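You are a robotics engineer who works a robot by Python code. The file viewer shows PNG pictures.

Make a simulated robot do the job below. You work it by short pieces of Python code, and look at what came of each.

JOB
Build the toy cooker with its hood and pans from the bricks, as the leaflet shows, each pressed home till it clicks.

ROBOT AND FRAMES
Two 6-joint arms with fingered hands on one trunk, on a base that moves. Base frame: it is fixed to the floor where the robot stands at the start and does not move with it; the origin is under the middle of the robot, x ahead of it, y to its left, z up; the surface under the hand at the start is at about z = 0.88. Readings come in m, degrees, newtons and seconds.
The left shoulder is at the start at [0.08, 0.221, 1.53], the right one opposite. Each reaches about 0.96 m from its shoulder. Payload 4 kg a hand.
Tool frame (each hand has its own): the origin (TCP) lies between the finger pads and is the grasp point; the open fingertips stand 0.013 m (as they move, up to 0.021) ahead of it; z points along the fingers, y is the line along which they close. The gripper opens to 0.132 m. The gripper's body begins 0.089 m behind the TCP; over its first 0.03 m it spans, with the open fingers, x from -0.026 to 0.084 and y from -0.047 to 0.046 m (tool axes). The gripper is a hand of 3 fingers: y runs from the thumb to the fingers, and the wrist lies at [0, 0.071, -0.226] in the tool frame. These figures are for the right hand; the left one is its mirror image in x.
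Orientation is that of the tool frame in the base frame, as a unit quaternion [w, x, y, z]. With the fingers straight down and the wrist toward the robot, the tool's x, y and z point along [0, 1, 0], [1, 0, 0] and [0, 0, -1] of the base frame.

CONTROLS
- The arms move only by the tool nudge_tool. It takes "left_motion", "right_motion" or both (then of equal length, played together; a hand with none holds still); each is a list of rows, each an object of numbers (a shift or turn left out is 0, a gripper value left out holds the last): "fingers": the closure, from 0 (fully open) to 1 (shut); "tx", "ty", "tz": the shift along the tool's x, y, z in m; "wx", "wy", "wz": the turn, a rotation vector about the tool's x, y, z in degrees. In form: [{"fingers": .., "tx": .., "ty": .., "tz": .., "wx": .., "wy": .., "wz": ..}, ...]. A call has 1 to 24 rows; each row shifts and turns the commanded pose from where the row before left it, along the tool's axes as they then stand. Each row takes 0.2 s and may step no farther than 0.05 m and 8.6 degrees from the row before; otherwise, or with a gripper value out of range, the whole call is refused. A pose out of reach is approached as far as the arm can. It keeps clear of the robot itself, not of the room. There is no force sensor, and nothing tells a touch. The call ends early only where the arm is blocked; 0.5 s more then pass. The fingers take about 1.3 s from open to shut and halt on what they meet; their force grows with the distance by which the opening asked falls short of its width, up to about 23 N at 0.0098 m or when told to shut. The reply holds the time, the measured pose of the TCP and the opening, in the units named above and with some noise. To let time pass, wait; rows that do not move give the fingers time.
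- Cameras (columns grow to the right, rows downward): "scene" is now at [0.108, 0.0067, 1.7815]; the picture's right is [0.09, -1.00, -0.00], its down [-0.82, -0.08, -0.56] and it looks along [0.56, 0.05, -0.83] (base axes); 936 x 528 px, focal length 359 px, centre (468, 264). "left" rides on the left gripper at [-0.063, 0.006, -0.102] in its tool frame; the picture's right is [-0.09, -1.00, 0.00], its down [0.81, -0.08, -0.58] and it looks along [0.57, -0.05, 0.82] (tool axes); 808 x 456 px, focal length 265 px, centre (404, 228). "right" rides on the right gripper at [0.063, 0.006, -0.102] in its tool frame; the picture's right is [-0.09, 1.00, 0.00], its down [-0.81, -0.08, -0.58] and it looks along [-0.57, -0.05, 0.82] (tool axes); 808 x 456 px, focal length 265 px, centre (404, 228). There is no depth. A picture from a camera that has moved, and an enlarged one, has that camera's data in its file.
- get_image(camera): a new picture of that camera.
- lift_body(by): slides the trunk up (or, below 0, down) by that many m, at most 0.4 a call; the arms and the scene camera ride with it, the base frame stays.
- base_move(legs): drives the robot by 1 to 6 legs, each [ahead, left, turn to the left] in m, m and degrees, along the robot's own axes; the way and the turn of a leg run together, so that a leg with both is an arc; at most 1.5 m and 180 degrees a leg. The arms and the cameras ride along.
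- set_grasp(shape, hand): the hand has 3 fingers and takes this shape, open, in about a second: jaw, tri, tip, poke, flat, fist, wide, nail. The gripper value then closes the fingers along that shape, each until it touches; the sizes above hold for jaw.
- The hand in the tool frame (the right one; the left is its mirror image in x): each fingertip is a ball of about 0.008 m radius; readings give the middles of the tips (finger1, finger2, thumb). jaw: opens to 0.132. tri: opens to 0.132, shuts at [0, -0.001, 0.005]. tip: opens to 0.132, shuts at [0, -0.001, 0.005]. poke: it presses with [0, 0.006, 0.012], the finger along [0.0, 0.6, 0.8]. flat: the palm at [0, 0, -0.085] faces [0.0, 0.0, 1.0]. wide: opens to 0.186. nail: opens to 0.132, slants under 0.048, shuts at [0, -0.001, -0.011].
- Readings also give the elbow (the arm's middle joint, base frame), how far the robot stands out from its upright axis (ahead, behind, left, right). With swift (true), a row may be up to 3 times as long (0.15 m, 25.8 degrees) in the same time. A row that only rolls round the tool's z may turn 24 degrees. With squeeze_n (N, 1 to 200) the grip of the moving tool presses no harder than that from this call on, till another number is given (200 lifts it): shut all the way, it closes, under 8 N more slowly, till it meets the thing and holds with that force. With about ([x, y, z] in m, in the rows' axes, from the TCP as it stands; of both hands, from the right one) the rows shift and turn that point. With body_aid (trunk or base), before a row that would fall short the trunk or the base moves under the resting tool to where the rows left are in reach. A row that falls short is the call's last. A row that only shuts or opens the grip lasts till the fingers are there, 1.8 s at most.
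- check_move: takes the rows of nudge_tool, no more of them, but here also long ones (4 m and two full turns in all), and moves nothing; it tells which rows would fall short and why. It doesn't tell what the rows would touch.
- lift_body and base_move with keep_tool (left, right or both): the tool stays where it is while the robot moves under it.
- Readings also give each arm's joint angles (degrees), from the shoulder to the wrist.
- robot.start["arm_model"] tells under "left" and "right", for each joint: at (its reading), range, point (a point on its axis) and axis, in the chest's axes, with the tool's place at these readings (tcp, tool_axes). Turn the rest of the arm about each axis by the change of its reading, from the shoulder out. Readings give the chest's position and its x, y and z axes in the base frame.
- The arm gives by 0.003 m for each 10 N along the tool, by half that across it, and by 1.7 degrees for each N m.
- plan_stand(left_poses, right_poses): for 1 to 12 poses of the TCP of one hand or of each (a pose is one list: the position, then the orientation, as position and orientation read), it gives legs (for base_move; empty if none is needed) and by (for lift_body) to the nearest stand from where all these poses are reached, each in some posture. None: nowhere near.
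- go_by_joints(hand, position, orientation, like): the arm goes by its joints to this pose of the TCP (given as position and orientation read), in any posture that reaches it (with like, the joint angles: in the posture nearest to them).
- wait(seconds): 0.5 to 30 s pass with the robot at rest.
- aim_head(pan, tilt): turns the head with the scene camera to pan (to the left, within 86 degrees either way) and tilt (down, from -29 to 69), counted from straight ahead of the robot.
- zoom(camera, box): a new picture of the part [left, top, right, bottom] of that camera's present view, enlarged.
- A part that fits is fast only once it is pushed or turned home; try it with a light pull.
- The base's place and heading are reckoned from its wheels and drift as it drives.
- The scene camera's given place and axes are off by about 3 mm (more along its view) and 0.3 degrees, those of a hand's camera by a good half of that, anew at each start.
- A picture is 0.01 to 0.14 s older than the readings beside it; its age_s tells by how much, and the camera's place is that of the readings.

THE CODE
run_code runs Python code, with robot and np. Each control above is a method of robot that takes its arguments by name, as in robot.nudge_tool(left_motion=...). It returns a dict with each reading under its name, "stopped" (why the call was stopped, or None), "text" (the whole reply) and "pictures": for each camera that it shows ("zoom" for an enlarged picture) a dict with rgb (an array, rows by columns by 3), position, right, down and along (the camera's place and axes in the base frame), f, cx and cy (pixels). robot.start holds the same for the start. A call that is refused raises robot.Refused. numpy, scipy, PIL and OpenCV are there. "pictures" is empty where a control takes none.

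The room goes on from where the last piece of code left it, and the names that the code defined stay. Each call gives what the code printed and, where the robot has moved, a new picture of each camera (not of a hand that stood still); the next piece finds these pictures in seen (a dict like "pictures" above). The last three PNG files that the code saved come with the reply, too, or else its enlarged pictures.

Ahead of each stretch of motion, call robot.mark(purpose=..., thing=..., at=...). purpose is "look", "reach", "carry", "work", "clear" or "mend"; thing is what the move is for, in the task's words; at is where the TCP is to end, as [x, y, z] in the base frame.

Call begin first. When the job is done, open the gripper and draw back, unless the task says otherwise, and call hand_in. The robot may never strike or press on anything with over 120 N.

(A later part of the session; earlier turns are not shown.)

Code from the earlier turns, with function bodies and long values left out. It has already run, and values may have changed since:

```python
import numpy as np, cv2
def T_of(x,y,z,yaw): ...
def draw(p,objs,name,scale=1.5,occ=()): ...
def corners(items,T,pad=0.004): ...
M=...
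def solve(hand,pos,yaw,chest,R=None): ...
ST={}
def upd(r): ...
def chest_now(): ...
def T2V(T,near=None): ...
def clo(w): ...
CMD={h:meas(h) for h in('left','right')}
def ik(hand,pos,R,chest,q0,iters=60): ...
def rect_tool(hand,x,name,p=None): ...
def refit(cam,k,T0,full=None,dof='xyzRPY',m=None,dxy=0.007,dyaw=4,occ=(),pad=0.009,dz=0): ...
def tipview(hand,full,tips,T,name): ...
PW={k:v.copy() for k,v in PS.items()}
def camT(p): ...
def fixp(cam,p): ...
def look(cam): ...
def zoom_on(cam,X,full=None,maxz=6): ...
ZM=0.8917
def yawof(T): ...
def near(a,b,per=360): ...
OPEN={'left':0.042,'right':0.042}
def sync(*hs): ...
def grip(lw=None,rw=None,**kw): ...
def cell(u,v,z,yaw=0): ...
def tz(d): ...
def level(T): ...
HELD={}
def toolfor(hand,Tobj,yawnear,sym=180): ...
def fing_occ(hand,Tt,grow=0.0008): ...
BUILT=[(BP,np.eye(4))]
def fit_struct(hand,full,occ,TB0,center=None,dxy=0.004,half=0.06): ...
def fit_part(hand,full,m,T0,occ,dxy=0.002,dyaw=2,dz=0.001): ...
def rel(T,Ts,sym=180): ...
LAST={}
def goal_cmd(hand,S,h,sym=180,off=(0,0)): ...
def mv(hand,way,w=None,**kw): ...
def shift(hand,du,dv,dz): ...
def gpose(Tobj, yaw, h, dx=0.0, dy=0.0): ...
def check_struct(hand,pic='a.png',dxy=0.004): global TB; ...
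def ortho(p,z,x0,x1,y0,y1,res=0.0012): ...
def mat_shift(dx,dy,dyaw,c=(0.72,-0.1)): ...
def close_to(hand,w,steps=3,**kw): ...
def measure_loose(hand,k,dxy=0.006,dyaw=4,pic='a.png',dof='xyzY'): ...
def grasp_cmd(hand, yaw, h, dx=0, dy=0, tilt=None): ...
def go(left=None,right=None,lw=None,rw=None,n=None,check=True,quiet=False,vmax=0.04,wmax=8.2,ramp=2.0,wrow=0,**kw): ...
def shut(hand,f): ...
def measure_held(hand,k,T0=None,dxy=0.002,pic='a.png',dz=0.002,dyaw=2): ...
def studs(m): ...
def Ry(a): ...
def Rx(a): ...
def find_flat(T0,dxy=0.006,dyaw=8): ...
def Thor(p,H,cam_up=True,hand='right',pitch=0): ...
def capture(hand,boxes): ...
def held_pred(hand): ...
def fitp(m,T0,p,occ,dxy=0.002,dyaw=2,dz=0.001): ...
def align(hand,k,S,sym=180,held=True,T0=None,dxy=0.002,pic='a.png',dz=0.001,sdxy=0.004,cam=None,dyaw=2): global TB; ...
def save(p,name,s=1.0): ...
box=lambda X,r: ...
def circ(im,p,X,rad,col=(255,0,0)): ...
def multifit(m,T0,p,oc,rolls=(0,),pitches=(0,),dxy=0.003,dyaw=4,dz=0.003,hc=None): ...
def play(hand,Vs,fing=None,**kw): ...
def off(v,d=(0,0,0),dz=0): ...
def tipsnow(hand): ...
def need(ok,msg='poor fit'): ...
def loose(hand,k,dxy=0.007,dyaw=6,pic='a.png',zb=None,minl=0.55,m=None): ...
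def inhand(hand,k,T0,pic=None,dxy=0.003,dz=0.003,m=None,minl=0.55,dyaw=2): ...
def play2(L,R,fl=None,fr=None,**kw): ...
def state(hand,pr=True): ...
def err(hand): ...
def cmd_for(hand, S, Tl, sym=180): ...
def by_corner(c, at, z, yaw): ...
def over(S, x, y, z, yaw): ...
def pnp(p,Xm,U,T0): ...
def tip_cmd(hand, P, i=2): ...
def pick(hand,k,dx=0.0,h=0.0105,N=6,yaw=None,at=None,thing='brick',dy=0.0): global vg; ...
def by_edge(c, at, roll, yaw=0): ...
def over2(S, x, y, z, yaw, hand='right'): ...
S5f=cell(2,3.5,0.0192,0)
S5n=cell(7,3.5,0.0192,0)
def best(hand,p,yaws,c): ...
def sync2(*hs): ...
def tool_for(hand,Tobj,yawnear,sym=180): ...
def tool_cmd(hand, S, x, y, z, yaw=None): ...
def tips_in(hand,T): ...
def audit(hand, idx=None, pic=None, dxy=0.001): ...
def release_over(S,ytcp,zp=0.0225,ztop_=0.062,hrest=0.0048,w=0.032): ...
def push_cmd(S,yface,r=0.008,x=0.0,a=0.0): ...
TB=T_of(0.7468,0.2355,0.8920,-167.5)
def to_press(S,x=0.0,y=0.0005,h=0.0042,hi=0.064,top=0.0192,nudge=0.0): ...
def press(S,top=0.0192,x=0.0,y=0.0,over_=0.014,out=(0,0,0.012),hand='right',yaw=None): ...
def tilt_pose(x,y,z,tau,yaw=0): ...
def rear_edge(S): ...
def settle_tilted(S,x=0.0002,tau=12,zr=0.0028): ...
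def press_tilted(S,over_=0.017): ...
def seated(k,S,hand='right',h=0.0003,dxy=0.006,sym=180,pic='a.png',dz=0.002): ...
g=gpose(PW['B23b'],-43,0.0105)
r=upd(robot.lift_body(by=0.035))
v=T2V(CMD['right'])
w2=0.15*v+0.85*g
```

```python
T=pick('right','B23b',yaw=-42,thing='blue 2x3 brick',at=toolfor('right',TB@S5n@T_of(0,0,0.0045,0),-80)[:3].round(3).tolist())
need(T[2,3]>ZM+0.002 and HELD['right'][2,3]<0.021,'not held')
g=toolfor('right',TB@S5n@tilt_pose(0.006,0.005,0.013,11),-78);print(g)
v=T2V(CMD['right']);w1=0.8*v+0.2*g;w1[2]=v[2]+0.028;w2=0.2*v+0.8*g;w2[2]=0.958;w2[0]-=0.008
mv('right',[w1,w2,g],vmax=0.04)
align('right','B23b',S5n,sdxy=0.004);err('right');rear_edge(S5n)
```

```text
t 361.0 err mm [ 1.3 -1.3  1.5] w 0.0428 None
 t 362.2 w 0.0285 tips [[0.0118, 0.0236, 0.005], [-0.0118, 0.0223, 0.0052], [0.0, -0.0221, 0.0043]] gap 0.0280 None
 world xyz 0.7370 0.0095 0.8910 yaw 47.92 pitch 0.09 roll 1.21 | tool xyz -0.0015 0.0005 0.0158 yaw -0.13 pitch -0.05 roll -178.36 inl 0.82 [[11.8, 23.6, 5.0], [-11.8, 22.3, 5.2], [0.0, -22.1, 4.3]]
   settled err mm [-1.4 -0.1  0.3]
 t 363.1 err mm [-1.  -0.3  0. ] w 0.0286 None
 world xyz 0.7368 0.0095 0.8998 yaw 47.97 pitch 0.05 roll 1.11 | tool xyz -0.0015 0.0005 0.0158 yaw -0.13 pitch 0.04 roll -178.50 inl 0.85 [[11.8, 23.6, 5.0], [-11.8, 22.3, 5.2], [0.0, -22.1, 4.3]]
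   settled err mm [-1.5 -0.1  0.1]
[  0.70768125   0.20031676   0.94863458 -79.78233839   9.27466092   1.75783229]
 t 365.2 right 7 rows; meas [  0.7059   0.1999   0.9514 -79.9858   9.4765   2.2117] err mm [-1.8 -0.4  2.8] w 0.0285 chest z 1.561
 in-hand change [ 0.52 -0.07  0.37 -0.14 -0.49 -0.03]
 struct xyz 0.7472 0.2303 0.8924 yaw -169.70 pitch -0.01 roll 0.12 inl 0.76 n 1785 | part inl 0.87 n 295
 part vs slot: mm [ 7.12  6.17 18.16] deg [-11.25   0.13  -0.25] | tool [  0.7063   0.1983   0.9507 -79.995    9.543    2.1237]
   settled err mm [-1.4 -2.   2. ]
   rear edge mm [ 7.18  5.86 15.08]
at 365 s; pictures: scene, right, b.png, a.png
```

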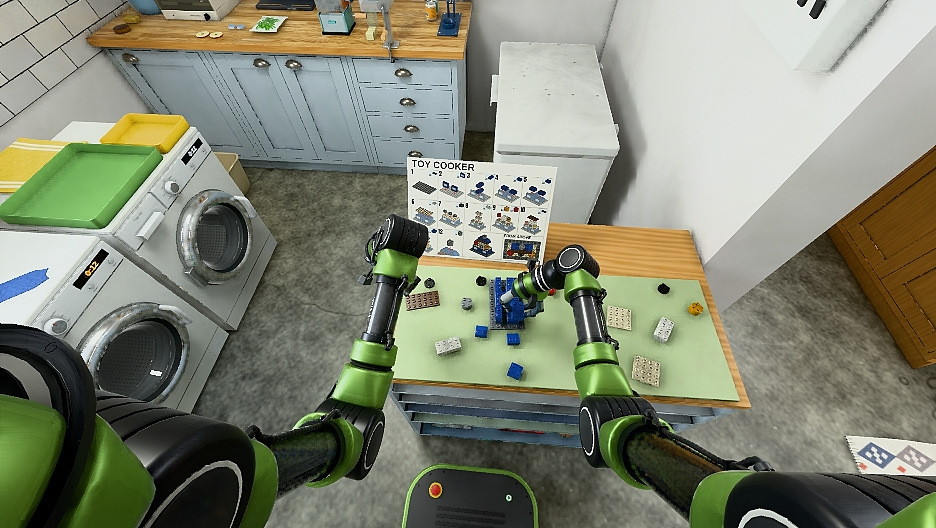

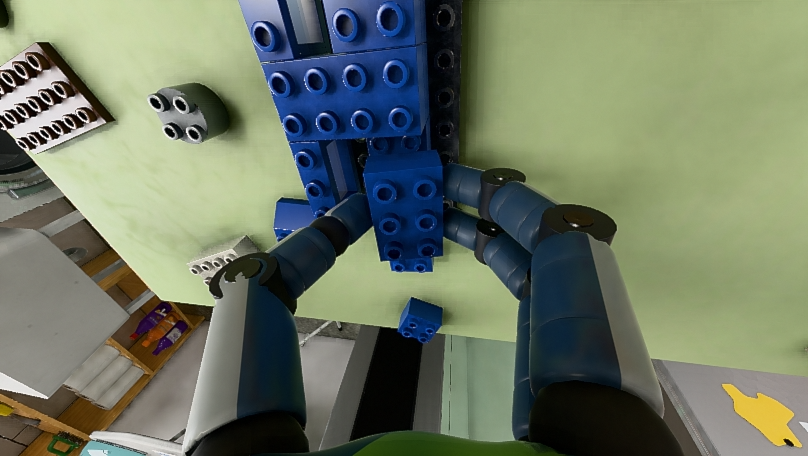

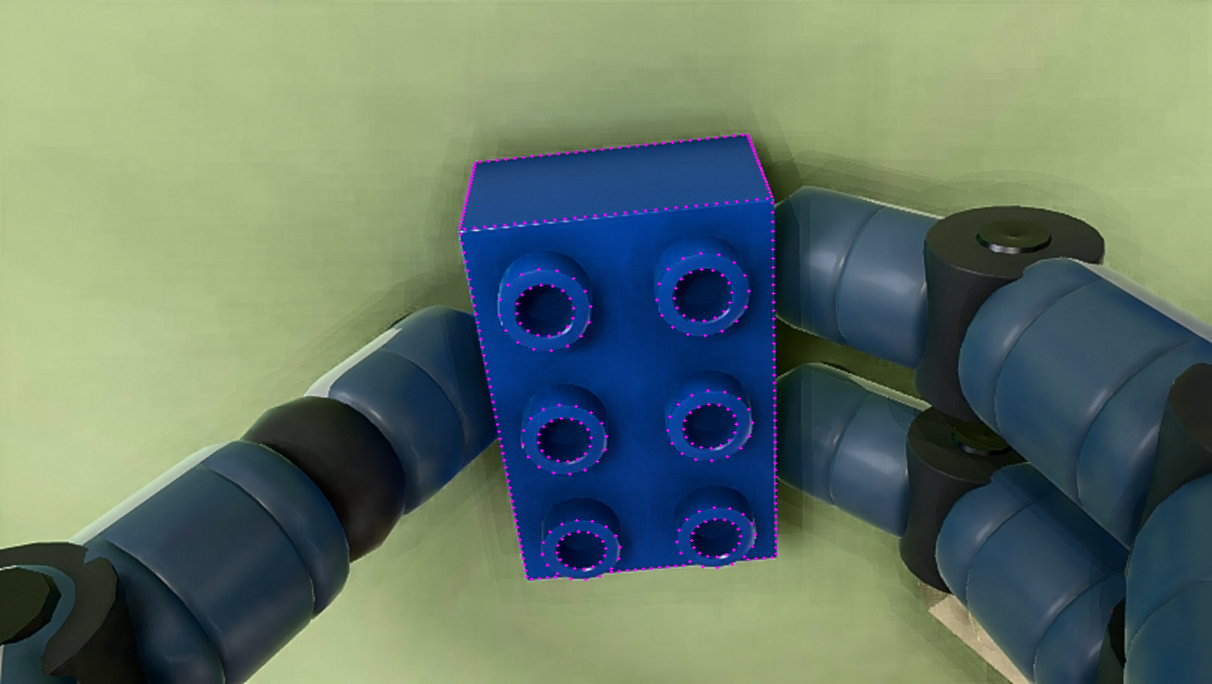

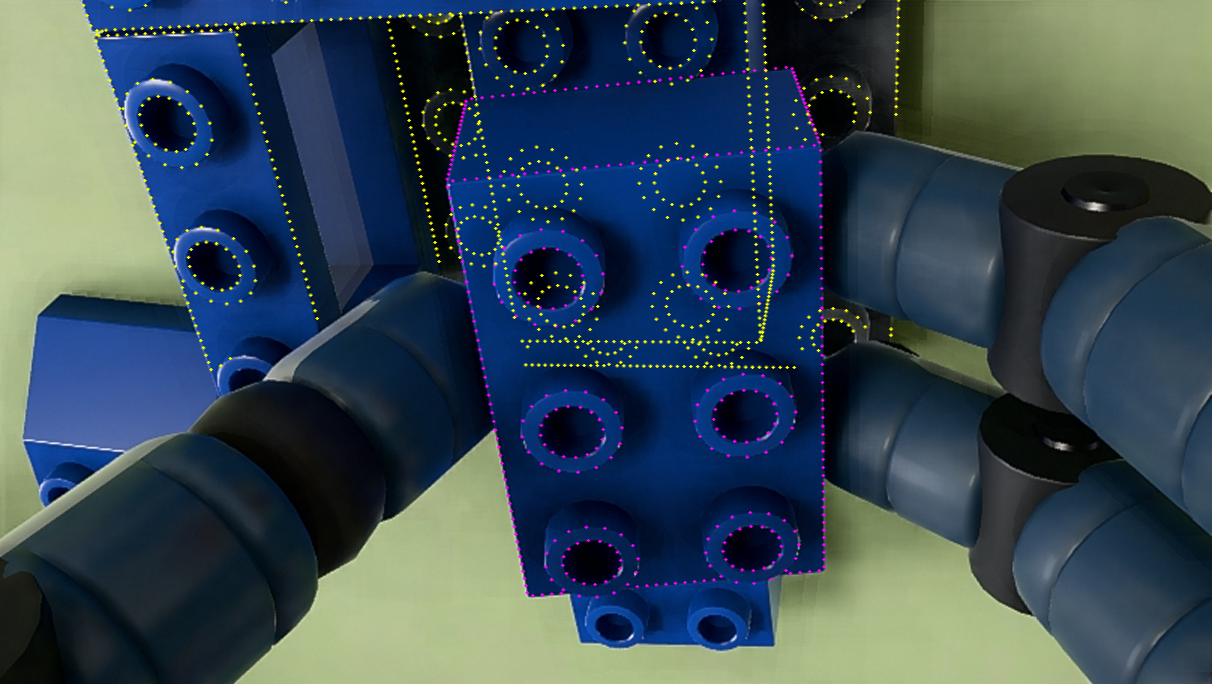

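```python
P=[tilt_pose(0.0025,0.0015,0.009,12.5),tilt_pose(0.0,0.0003,0.006,13)]
play('right',[cmd_for('right',S5n,p_) for p_ in P])
align('right','B23b',S5n);err('right');rear_edge(S5n);print((tips_in('right',TB@S5n)*1000).round(1))
```

```text
t 366.0 err mm [-0.   0.1  1.5] w 0.0286 None
 in-hand change [-0.05  0.04 -0.02  0.07  0.08  0.13]
 struct xyz 0.7482 0.2323 0.8929 yaw -169.75 pitch 0.06 roll 0.10 inl 0.82 n 1401 | part inl 0.88 n 276
 part vs slot: mm [-0.47 -0.4   9.38] deg [-12.87   0.11  -0.1 ] | tool [  0.7136   0.2077   0.9423 -80.0197  11.1083   2.2845]
   settled err mm [-0.2  1.1  2.3]
   rear edge mm [-0.45 -0.8   5.86]
[[-13.2  24.4  14.9]
 [ 10.4  22.9  15.2]
 [ -1.7 -20.4  24.8]]
at 366 s; pictures: scene, right, a.png
```

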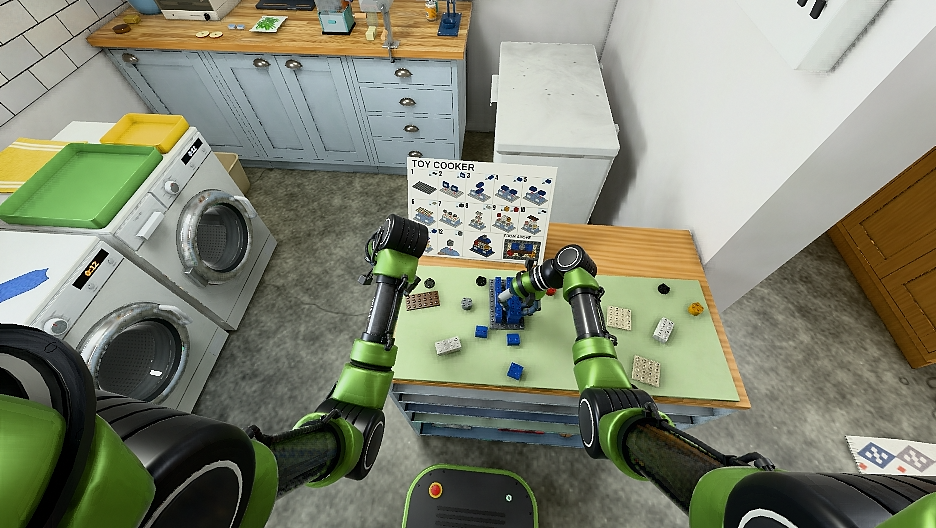

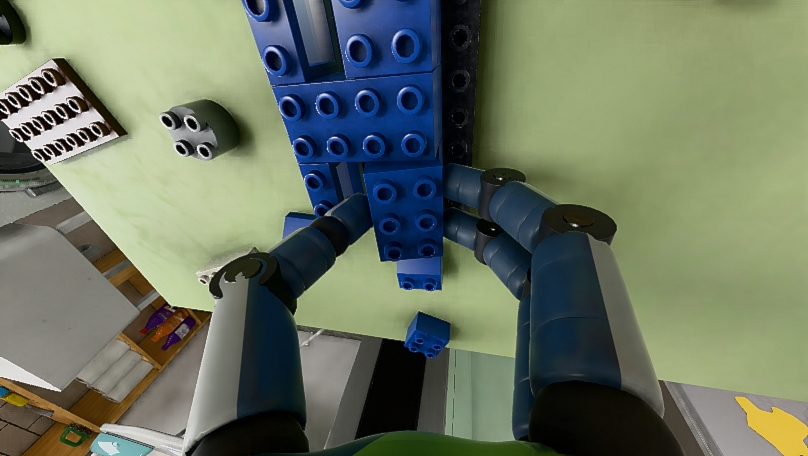

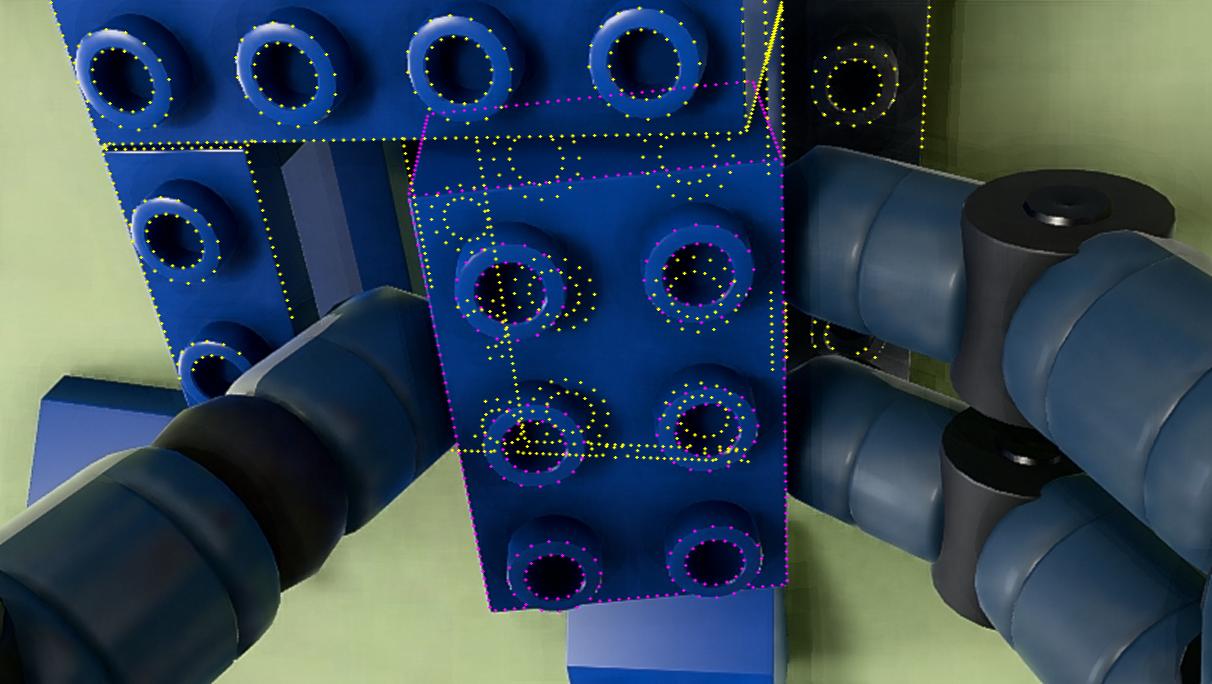

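```python
settle_tilted(S5n,x=-0.0001,tau=13,zr=0.003)
check_struct('right',pic=None,dxy=0.005)
full=look('right');oc=fing_occ('right',full['tool']);p=zoom_on('right',corners(M['B23'],TB@S5n,0.012),full)
T=multifit(M['B23'],TB@S5n@tz(0.005),p,oc,rolls=(0,-5,-9),dxy=0.003,dyaw=2,dz=0.002,hc=0);print(rel(T,TB@S5n).round(2));draw(p,[(M['B23'],T)],'a.png',occ=oc)
LAST.update(T=T,Tt=full['tool'])
```

```text
t 369.0 err mm [-0.4  0.   2.5] w 0.0094 None
 t 369.8 right w 0.0027 tips [[0.0127, 0.0087, 0.0052], [-0.0122, 0.008, 0.0049], [-0.0001, -0.0109, 0.0032]] pos [0.7115, 0.2082, 0.9661] None
 struct xyz 0.7488 0.2325 0.8921 yaw -169.64 pitch -0.04 roll 0.20 inl 0.70 n 1272
[0.75, 0.74, 0.74]
[-0.22 -0.2   3.93 -0.09 -0.07 -0.38]
at 370 s; pictures: scene, right, a.png
```

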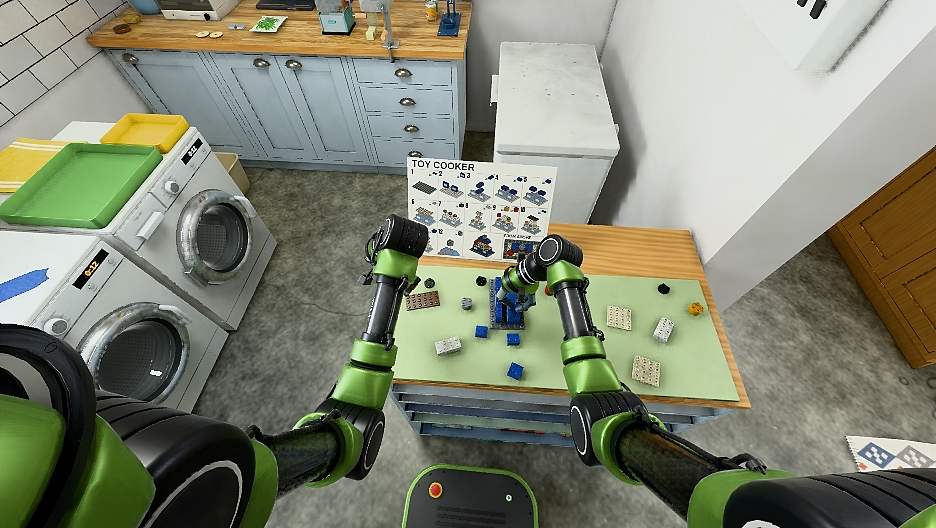

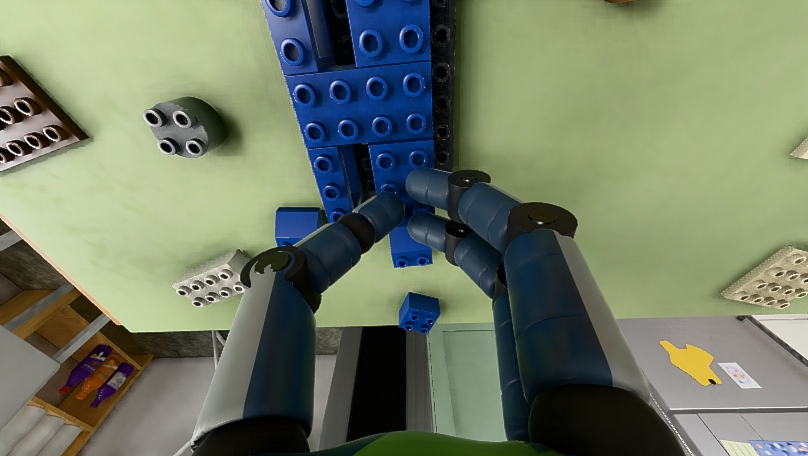

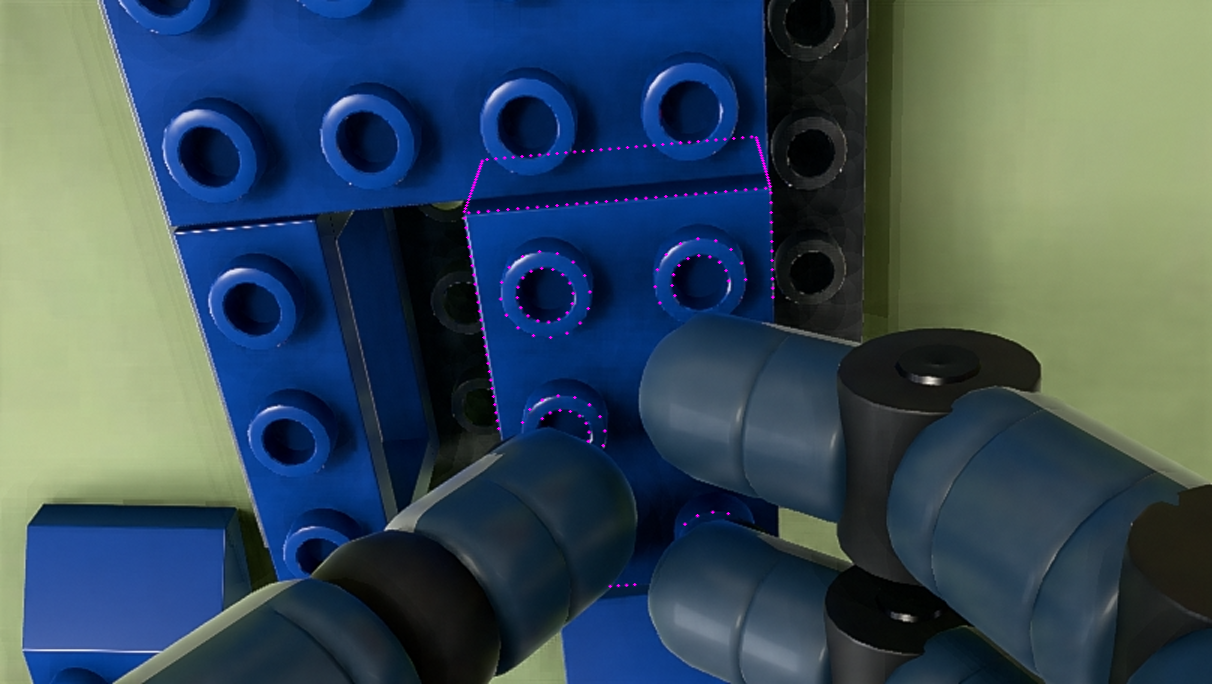

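```python
robot.mark(purpose='work',thing='blue 2x3 brick',at=over(S5n,0,0,0.036,0)[:3].round(3).tolist())
g0=press(S5n,y=0.0005,over_=0.017,out=(0,0,0.016))
seated('B23b',S5n);print((tips_in('right',TB@S5n)*1000).round(1))
```

```text
t 372.4 err mm [1.2 0.6 1.2] w 0.004 None
 struct xyz 0.7474 0.2322 0.8925 yaw -169.73 pitch 0.04 roll 0.12 inl 0.70 n 1295
 struct xyz 0.7474 0.2322 0.8925 yaw -169.71 pitch -0.01 roll 0.16 inl 0.80 n 1699 | part inl 0.87 n 130
 part vs slot: mm [-0.28 -0.22  0.3 ] deg [-0.67  0.19 -0.39] | tool [  0.7124   0.208    0.9679 -79.6128  -0.0643  -0.2632]
[[-12.8  11.5  45.4]
 [ 11.5  10.4  45.3]
 [ -1.7  -9.2  46.7]]
at 372 s; pictures: scene, a.png
```

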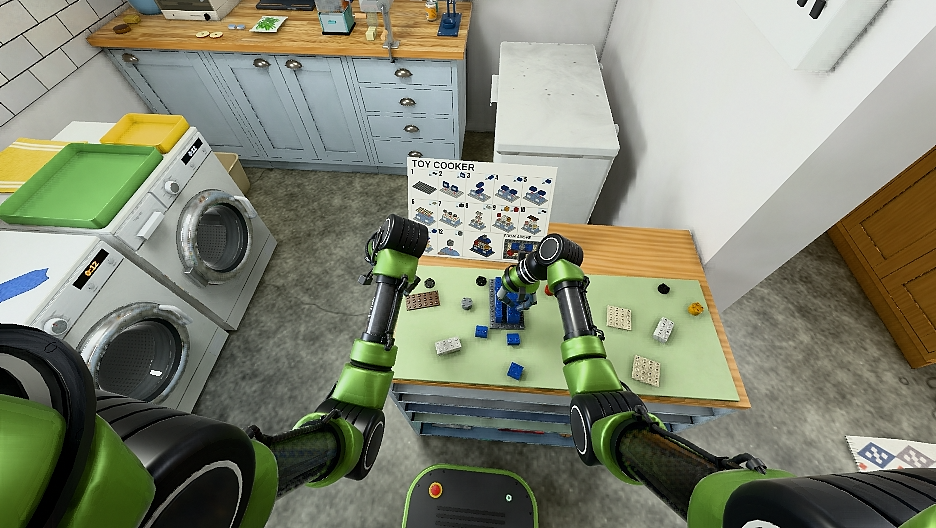

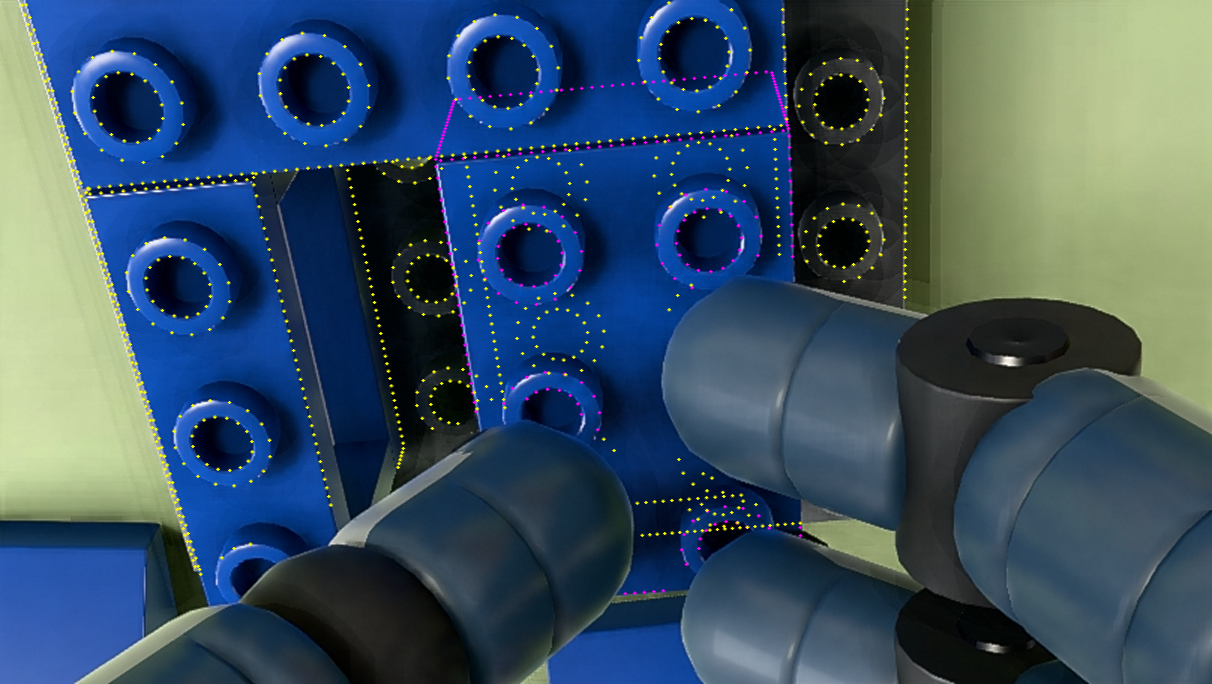

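```python
BUILT.append((M['B23'],S5n))
S6f=cell(2.5,2.5,0.0384,0);S6n=cell(6.5,2.5,0.0384,0)
yw=yawof(PW['T1'])-90;g=np.r_[PW['T1'][:2,3],ZM+0.03,yw,0,0];print(g,solve('right',g[:3]-[0,0,0.025],yw,chest_now()))
robot.mark(purpose='reach',thing='tan 4x4 plate',at=[round(g[0],3),round(g[1],3),0.9])
r=upd(robot.set_grasp(shape='nail',hand='right'));print(r['clock'],r['right_grip_width'],tipsnow('right'),r['right_position']);OPEN['right']=0.132
v=T2V(CMD['right']);w1=0.8*v+0.2*g;w1[2]=0.972;w2=0.15*v+0.85*g;w2[2]=0.945
mv('right',[w1,w2,g],w=0.074,wrow=0,vmax=0.045,squeeze_n=200)
print(tipsnow('right'))
save(look('right'),'b.png',1.6)
```

```text
[  0.7668      -0.0871       0.9217     -91.73790772   0.           0.        ] (array([ 24.42547569,  31.3099529 ,  40.95627513,  38.10691492, -86.54927873,  66.56609934]), np.float64(18.169392594123263))
373.3 0.1318 [[12.6, 72.8, 6.5], [-12.2, 70.5, 5.3], [-0.4, -74.4, 5.5]] [0.714, 0.2082, 0.9687]
 t 375.8 right 8 rows; meas [  0.7699  -0.0873   0.9214 -91.8333  -0.1127   0.1164] err mm [ 3.1 -0.2 -0.3] w 0.0734 chest z 1.5598
[[12.1, 44.9, 4.8], [-11.7, 45.2, 4.6], [0.1, -46.7, 3.9]]
at 376 s; pictures: scene, right, b.png
```

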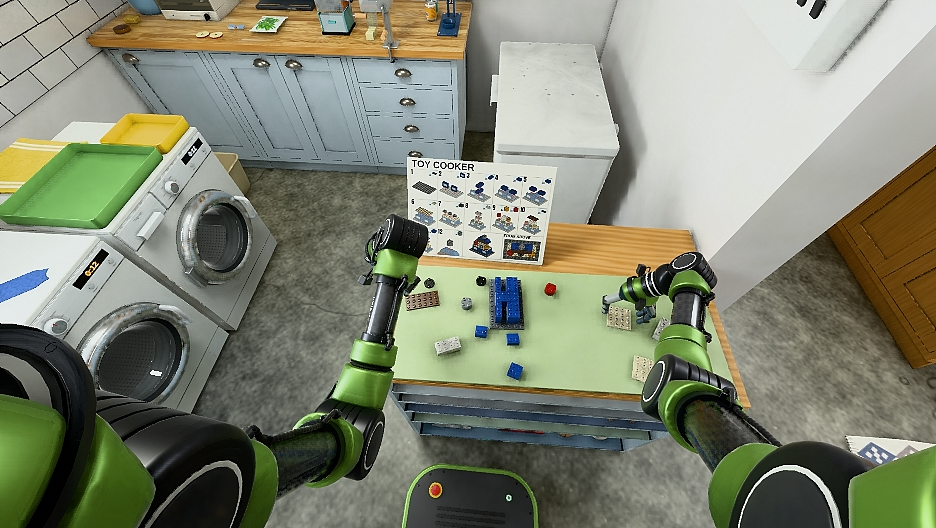

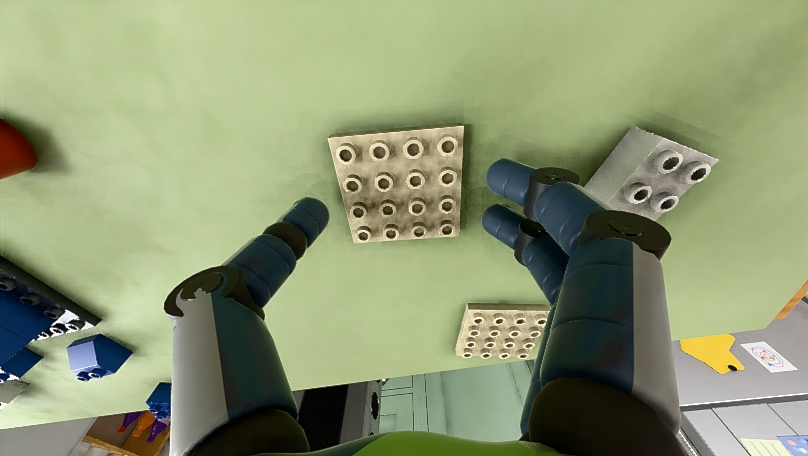

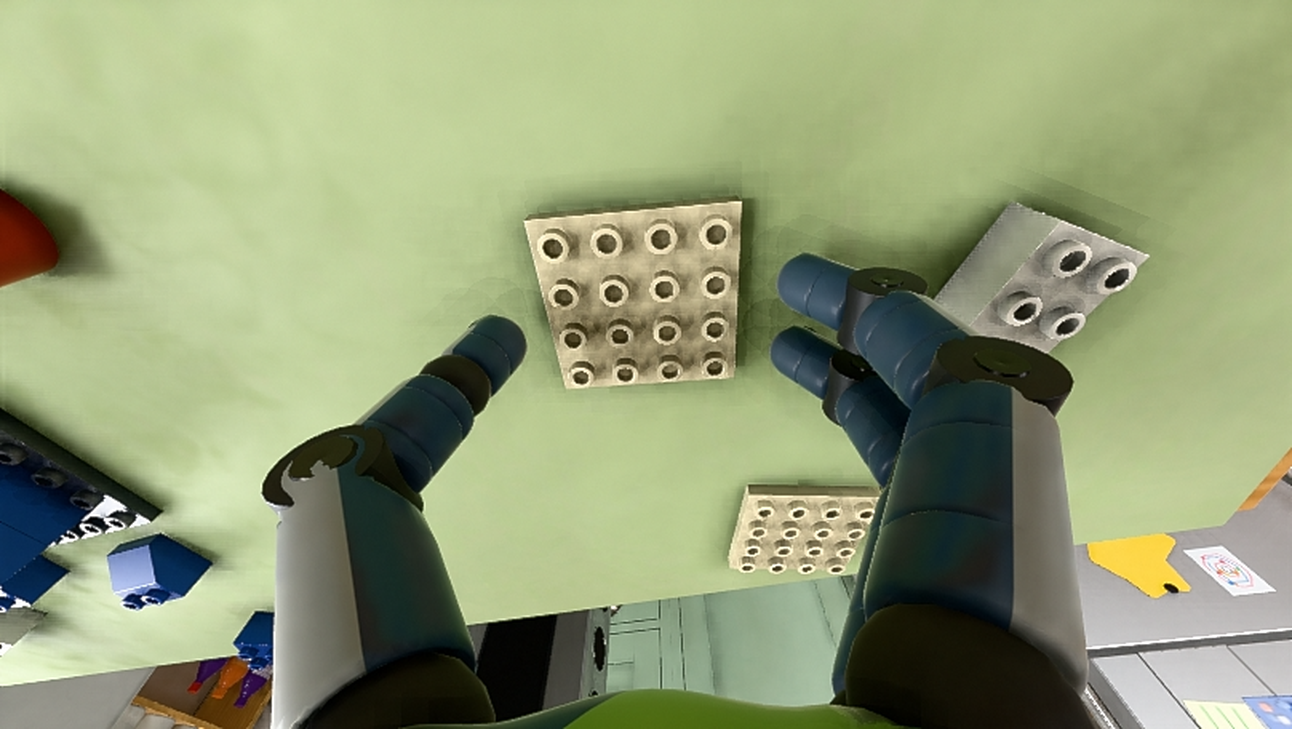

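```python
T=loose('right','T1',dxy=0.006,dyaw=4,minl=0.55);err('right')
vg=grasp_cmd('right',yawof(T)-90,0.0085,dx=0.008);print(vg)
play('right',[off(vg,dz=0.006),off(vg,dz=0.001),vg])
T=inhand('right','T1',T,pic='a.png',dxy=0.002,dz=0.001);err('right')
```

```text
T1 xyz 0.7668 -0.0845 0.8914 yaw -2.12 pitch 0.00 roll 0.00 | tool xyz -0.0016 -0.0022 0.0298 yaw 0.29 pitch 0.24 roll 179.85 inl 0.91
   settled err mm [ 1.7  0.3 -0.5]
[  0.77316394  -0.08511525   0.90542828 -92.03205697  -0.16047139  -0.23175688]
 t 377.1 err mm [ 1.3 -0.6  1.6] w 0.0735 None
 world xyz 0.7664 -0.0839 0.8926 yaw -2.19 pitch -0.06 roll 0.08 | tool xyz -0.0078 0.0001 0.0147 yaw -0.17 pitch -0.07 roll -179.95 inl 0.88 [[12.1, 44.9, 4.8], [-11.7, 45.2, 4.6], [0.1, -46.7, 3.9]]
   settled err mm [1.  0.9 1.9]
at 377 s; pictures: scene, right, a.png
```

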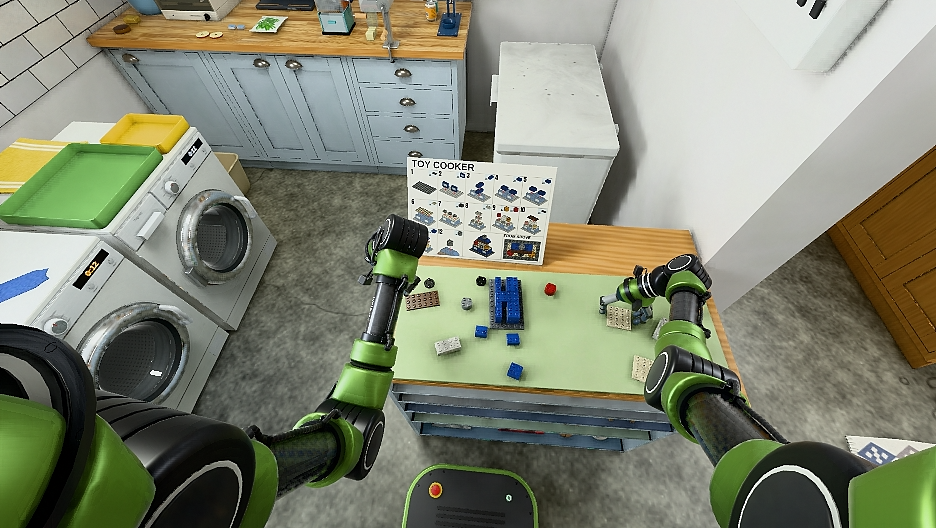

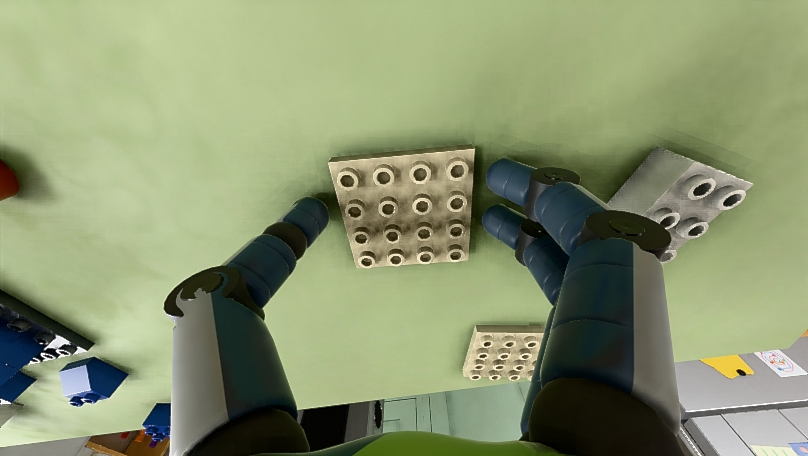

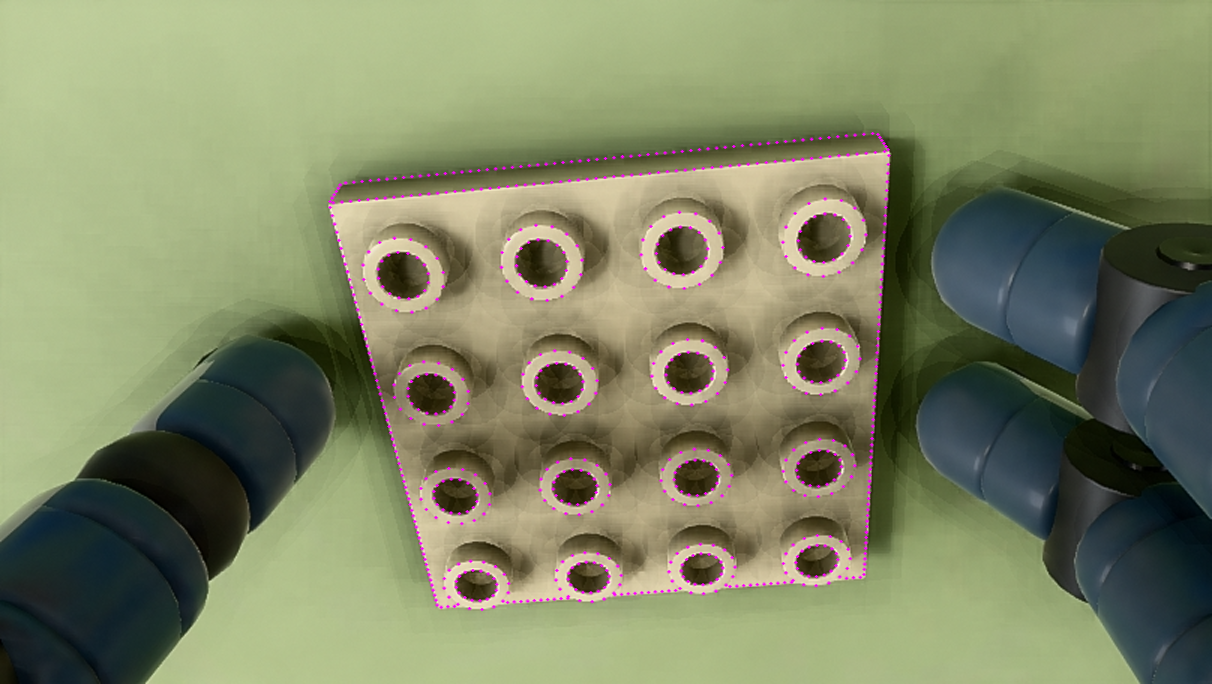

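```python
grip(rw=0.056,squeeze_n=4)
T=inhand('right','T1',T,pic='a.png',dxy=0.004,dz=0.002,minl=0.3);err('right')
```

```text
t 378.4 right w 0.0566 tips [[0.0125, 0.035, -0.0049], [-0.0125, 0.0356, -0.0053], [0.0007, -0.0358, -0.0057]] pos [0.7748, -0.0843, 0.9063] None
 world xyz 0.7661 -0.0851 0.8908 yaw -2.15 pitch 0.16 roll 0.09 | tool xyz -0.0081 0.0004 0.0135 yaw -0.19 pitch -0.28 roll -179.96 inl 0.87 [[12.5, 35.0, -4.9], [-12.5, 35.6, -5.3], [0.7, -35.8, -5.7]]
   settled err mm [ 1.   0.1 -1.1]
at 378 s; pictures: scene, right, a.png
```

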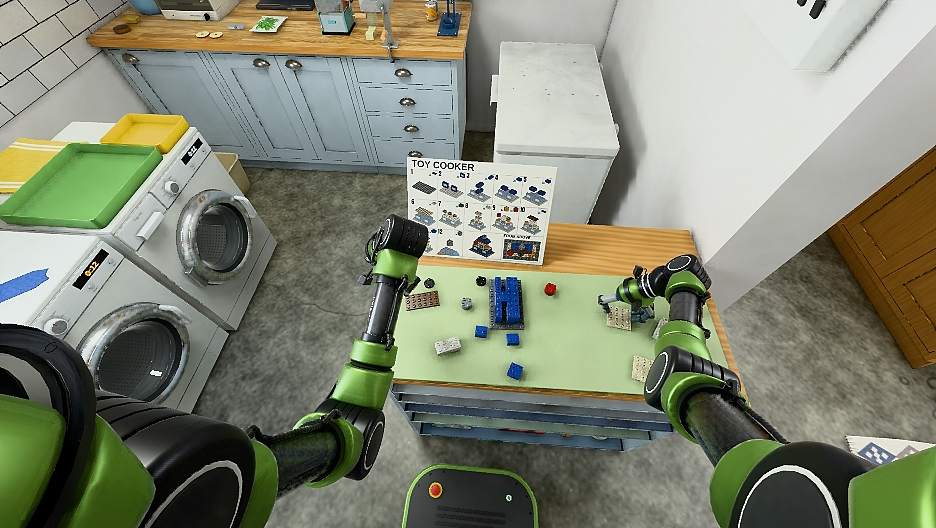

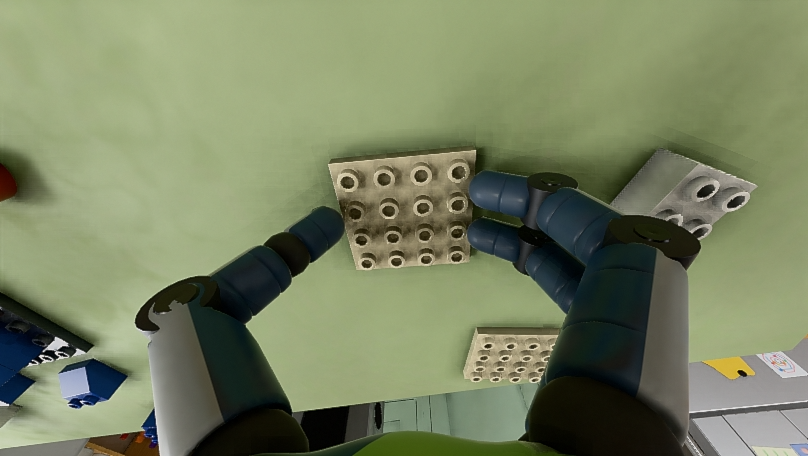

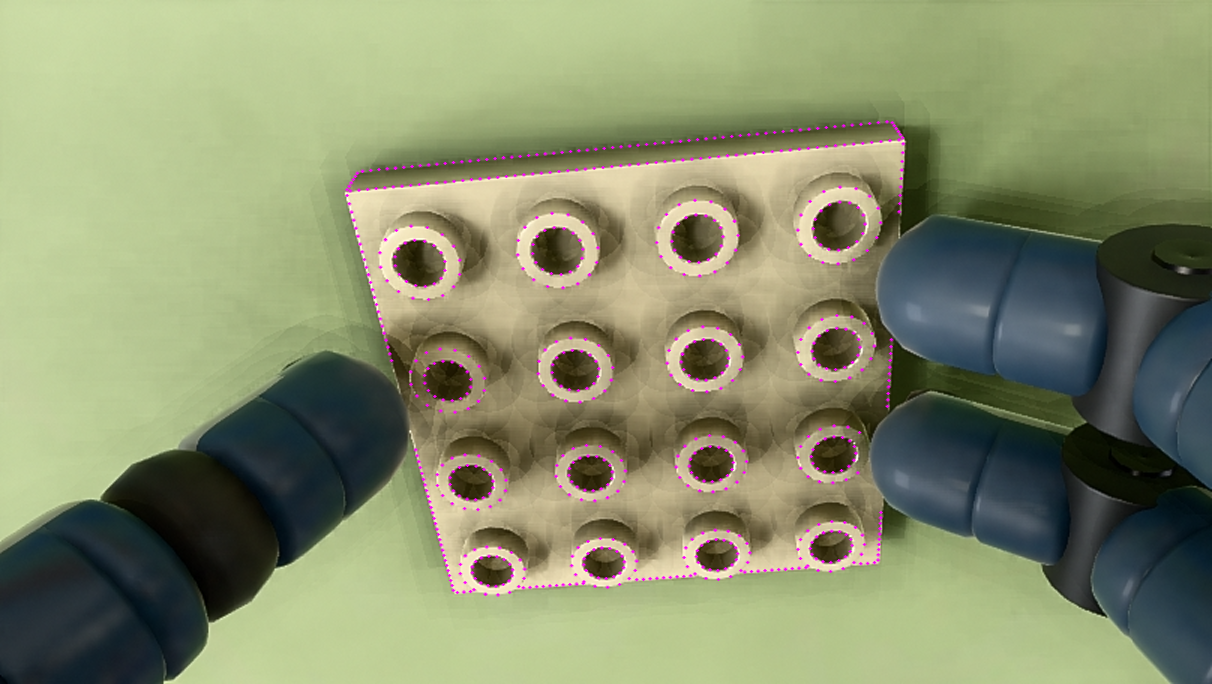

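```python
robot.mark(purpose='mend',thing='tan 4x4 plate',at=[0.774,-0.085,0.9])
grip(rw=0.0665,squeeze_n=4)
zt=np.mean([t[2] for t in ST['right_fingertips']]);print(zt)
T=inhand('right','T1',T,dxy=0.002,dz=0.002,minl=0.3);err('right')
dz=(0.0082+zt)-HELD['right'][2,3];print(dz)
v=T2V(CMD['right']);play('right',[off(v,dz=dz)])
T=inhand('right','T1',T,pic='a.png',dxy=0.002,dz=0.002,minl=0.3);err('right')
```

```text
t 379.0 right w 0.0658 tips [[0.0123, 0.0412, 0.0008], [-0.0115, 0.0419, 0.0007], [-0.0009, -0.042, -0.0004]] pos [0.7748, -0.0843, 0.9063] None
0.00036666666666666667
 world xyz 0.7663 -0.0851 0.8909 yaw -2.16 pitch -0.03 roll 0.09 | tool xyz -0.0079 0.0004 0.0134 yaw -0.18 pitch -0.09 roll -179.96 inl 0.88 [[12.3, 41.2, 0.8], [-11.5, 41.9, 0.7], [-0.9, -42.0, -0.4]]
   settled err mm [ 1.   0.1 -1.1]
-0.004860217565734681
 t 379.6 err mm [0.7 1.4 2.4] w 0.0657 None
 world xyz 0.7667 -0.0841 0.8908 yaw -2.16 pitch -0.05 roll 0.07 | tool xyz -0.0073 0.0003 0.0108 yaw -0.22 pitch -0.17 roll -179.88 inl 0.87 [[12.3, 41.2, 0.8], [-11.5, 41.9, 0.7], [-0.9, -42.0, -0.4]]
   settled err mm [0.8 1.  1.1]
at 380 s; pictures: scene, right, a.png
```

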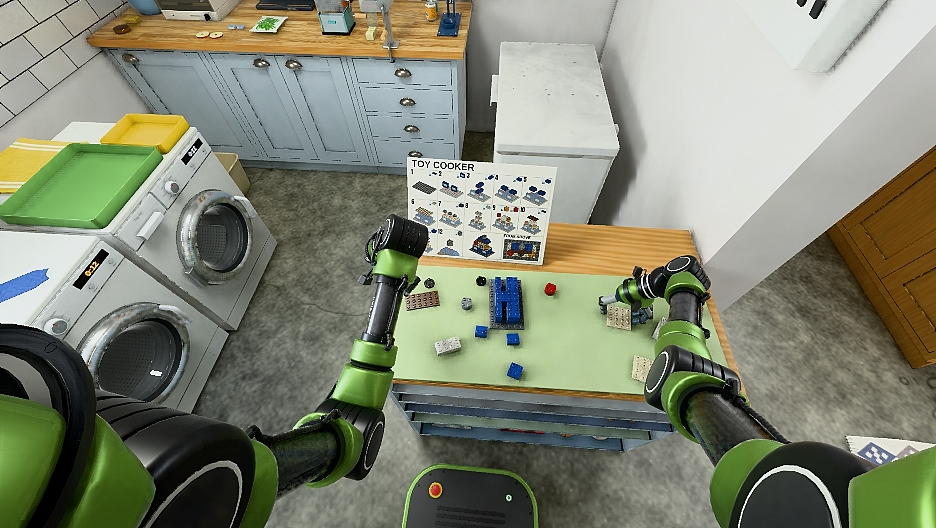

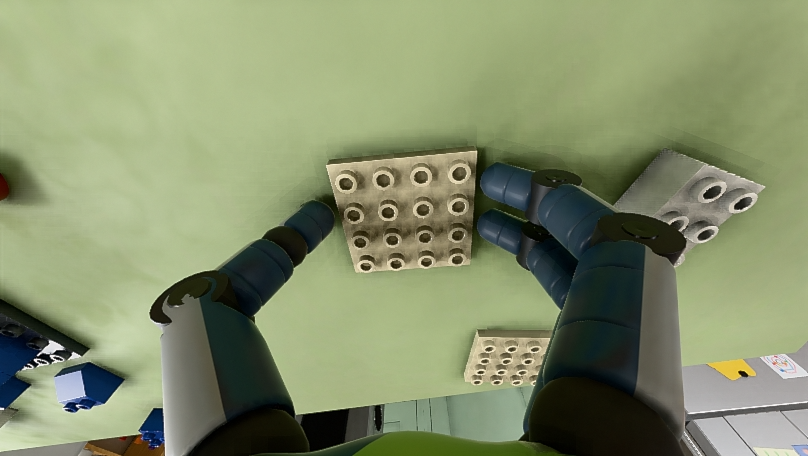

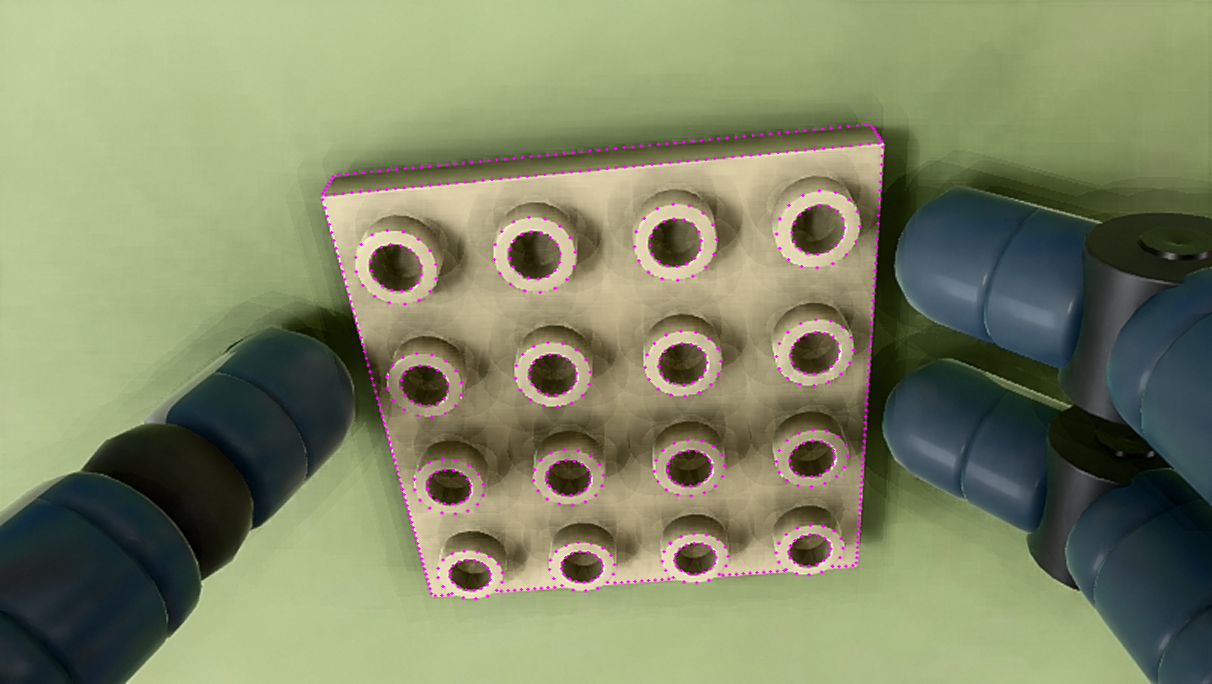

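```python
v=T2V(CMD['right'])
play('right',[off(v,dz=-0.001),off(v,dz=-0.003),off(v,dz=-0.004),off(v,dz=-0.004)],fing=[clo(0.058),None,None,None],squeeze_n=4);OPEN['right']=0.058
T=inhand('right','T1',T,pic='a.png',dxy=0.003,dz=0.002,minl=0.3);err('right')
```

```text
t 380.6 err mm [0.9 1.  3.5] w 0.0616 None
 world xyz 0.7654 -0.0844 0.8902 yaw -2.08 pitch 0.14 roll 0.16 | tool xyz -0.0070 -0.0000 0.0080 yaw -0.22 pitch -0.29 roll -179.95 inl 0.88 [[12.5, 37.8, -2.5], [-11.6, 38.1, -1.3], [-0.1, -38.6, -3.0]]
   settled err mm [-0.8  0.4  1.7]
at 381 s; pictures: scene, right, a.png
```

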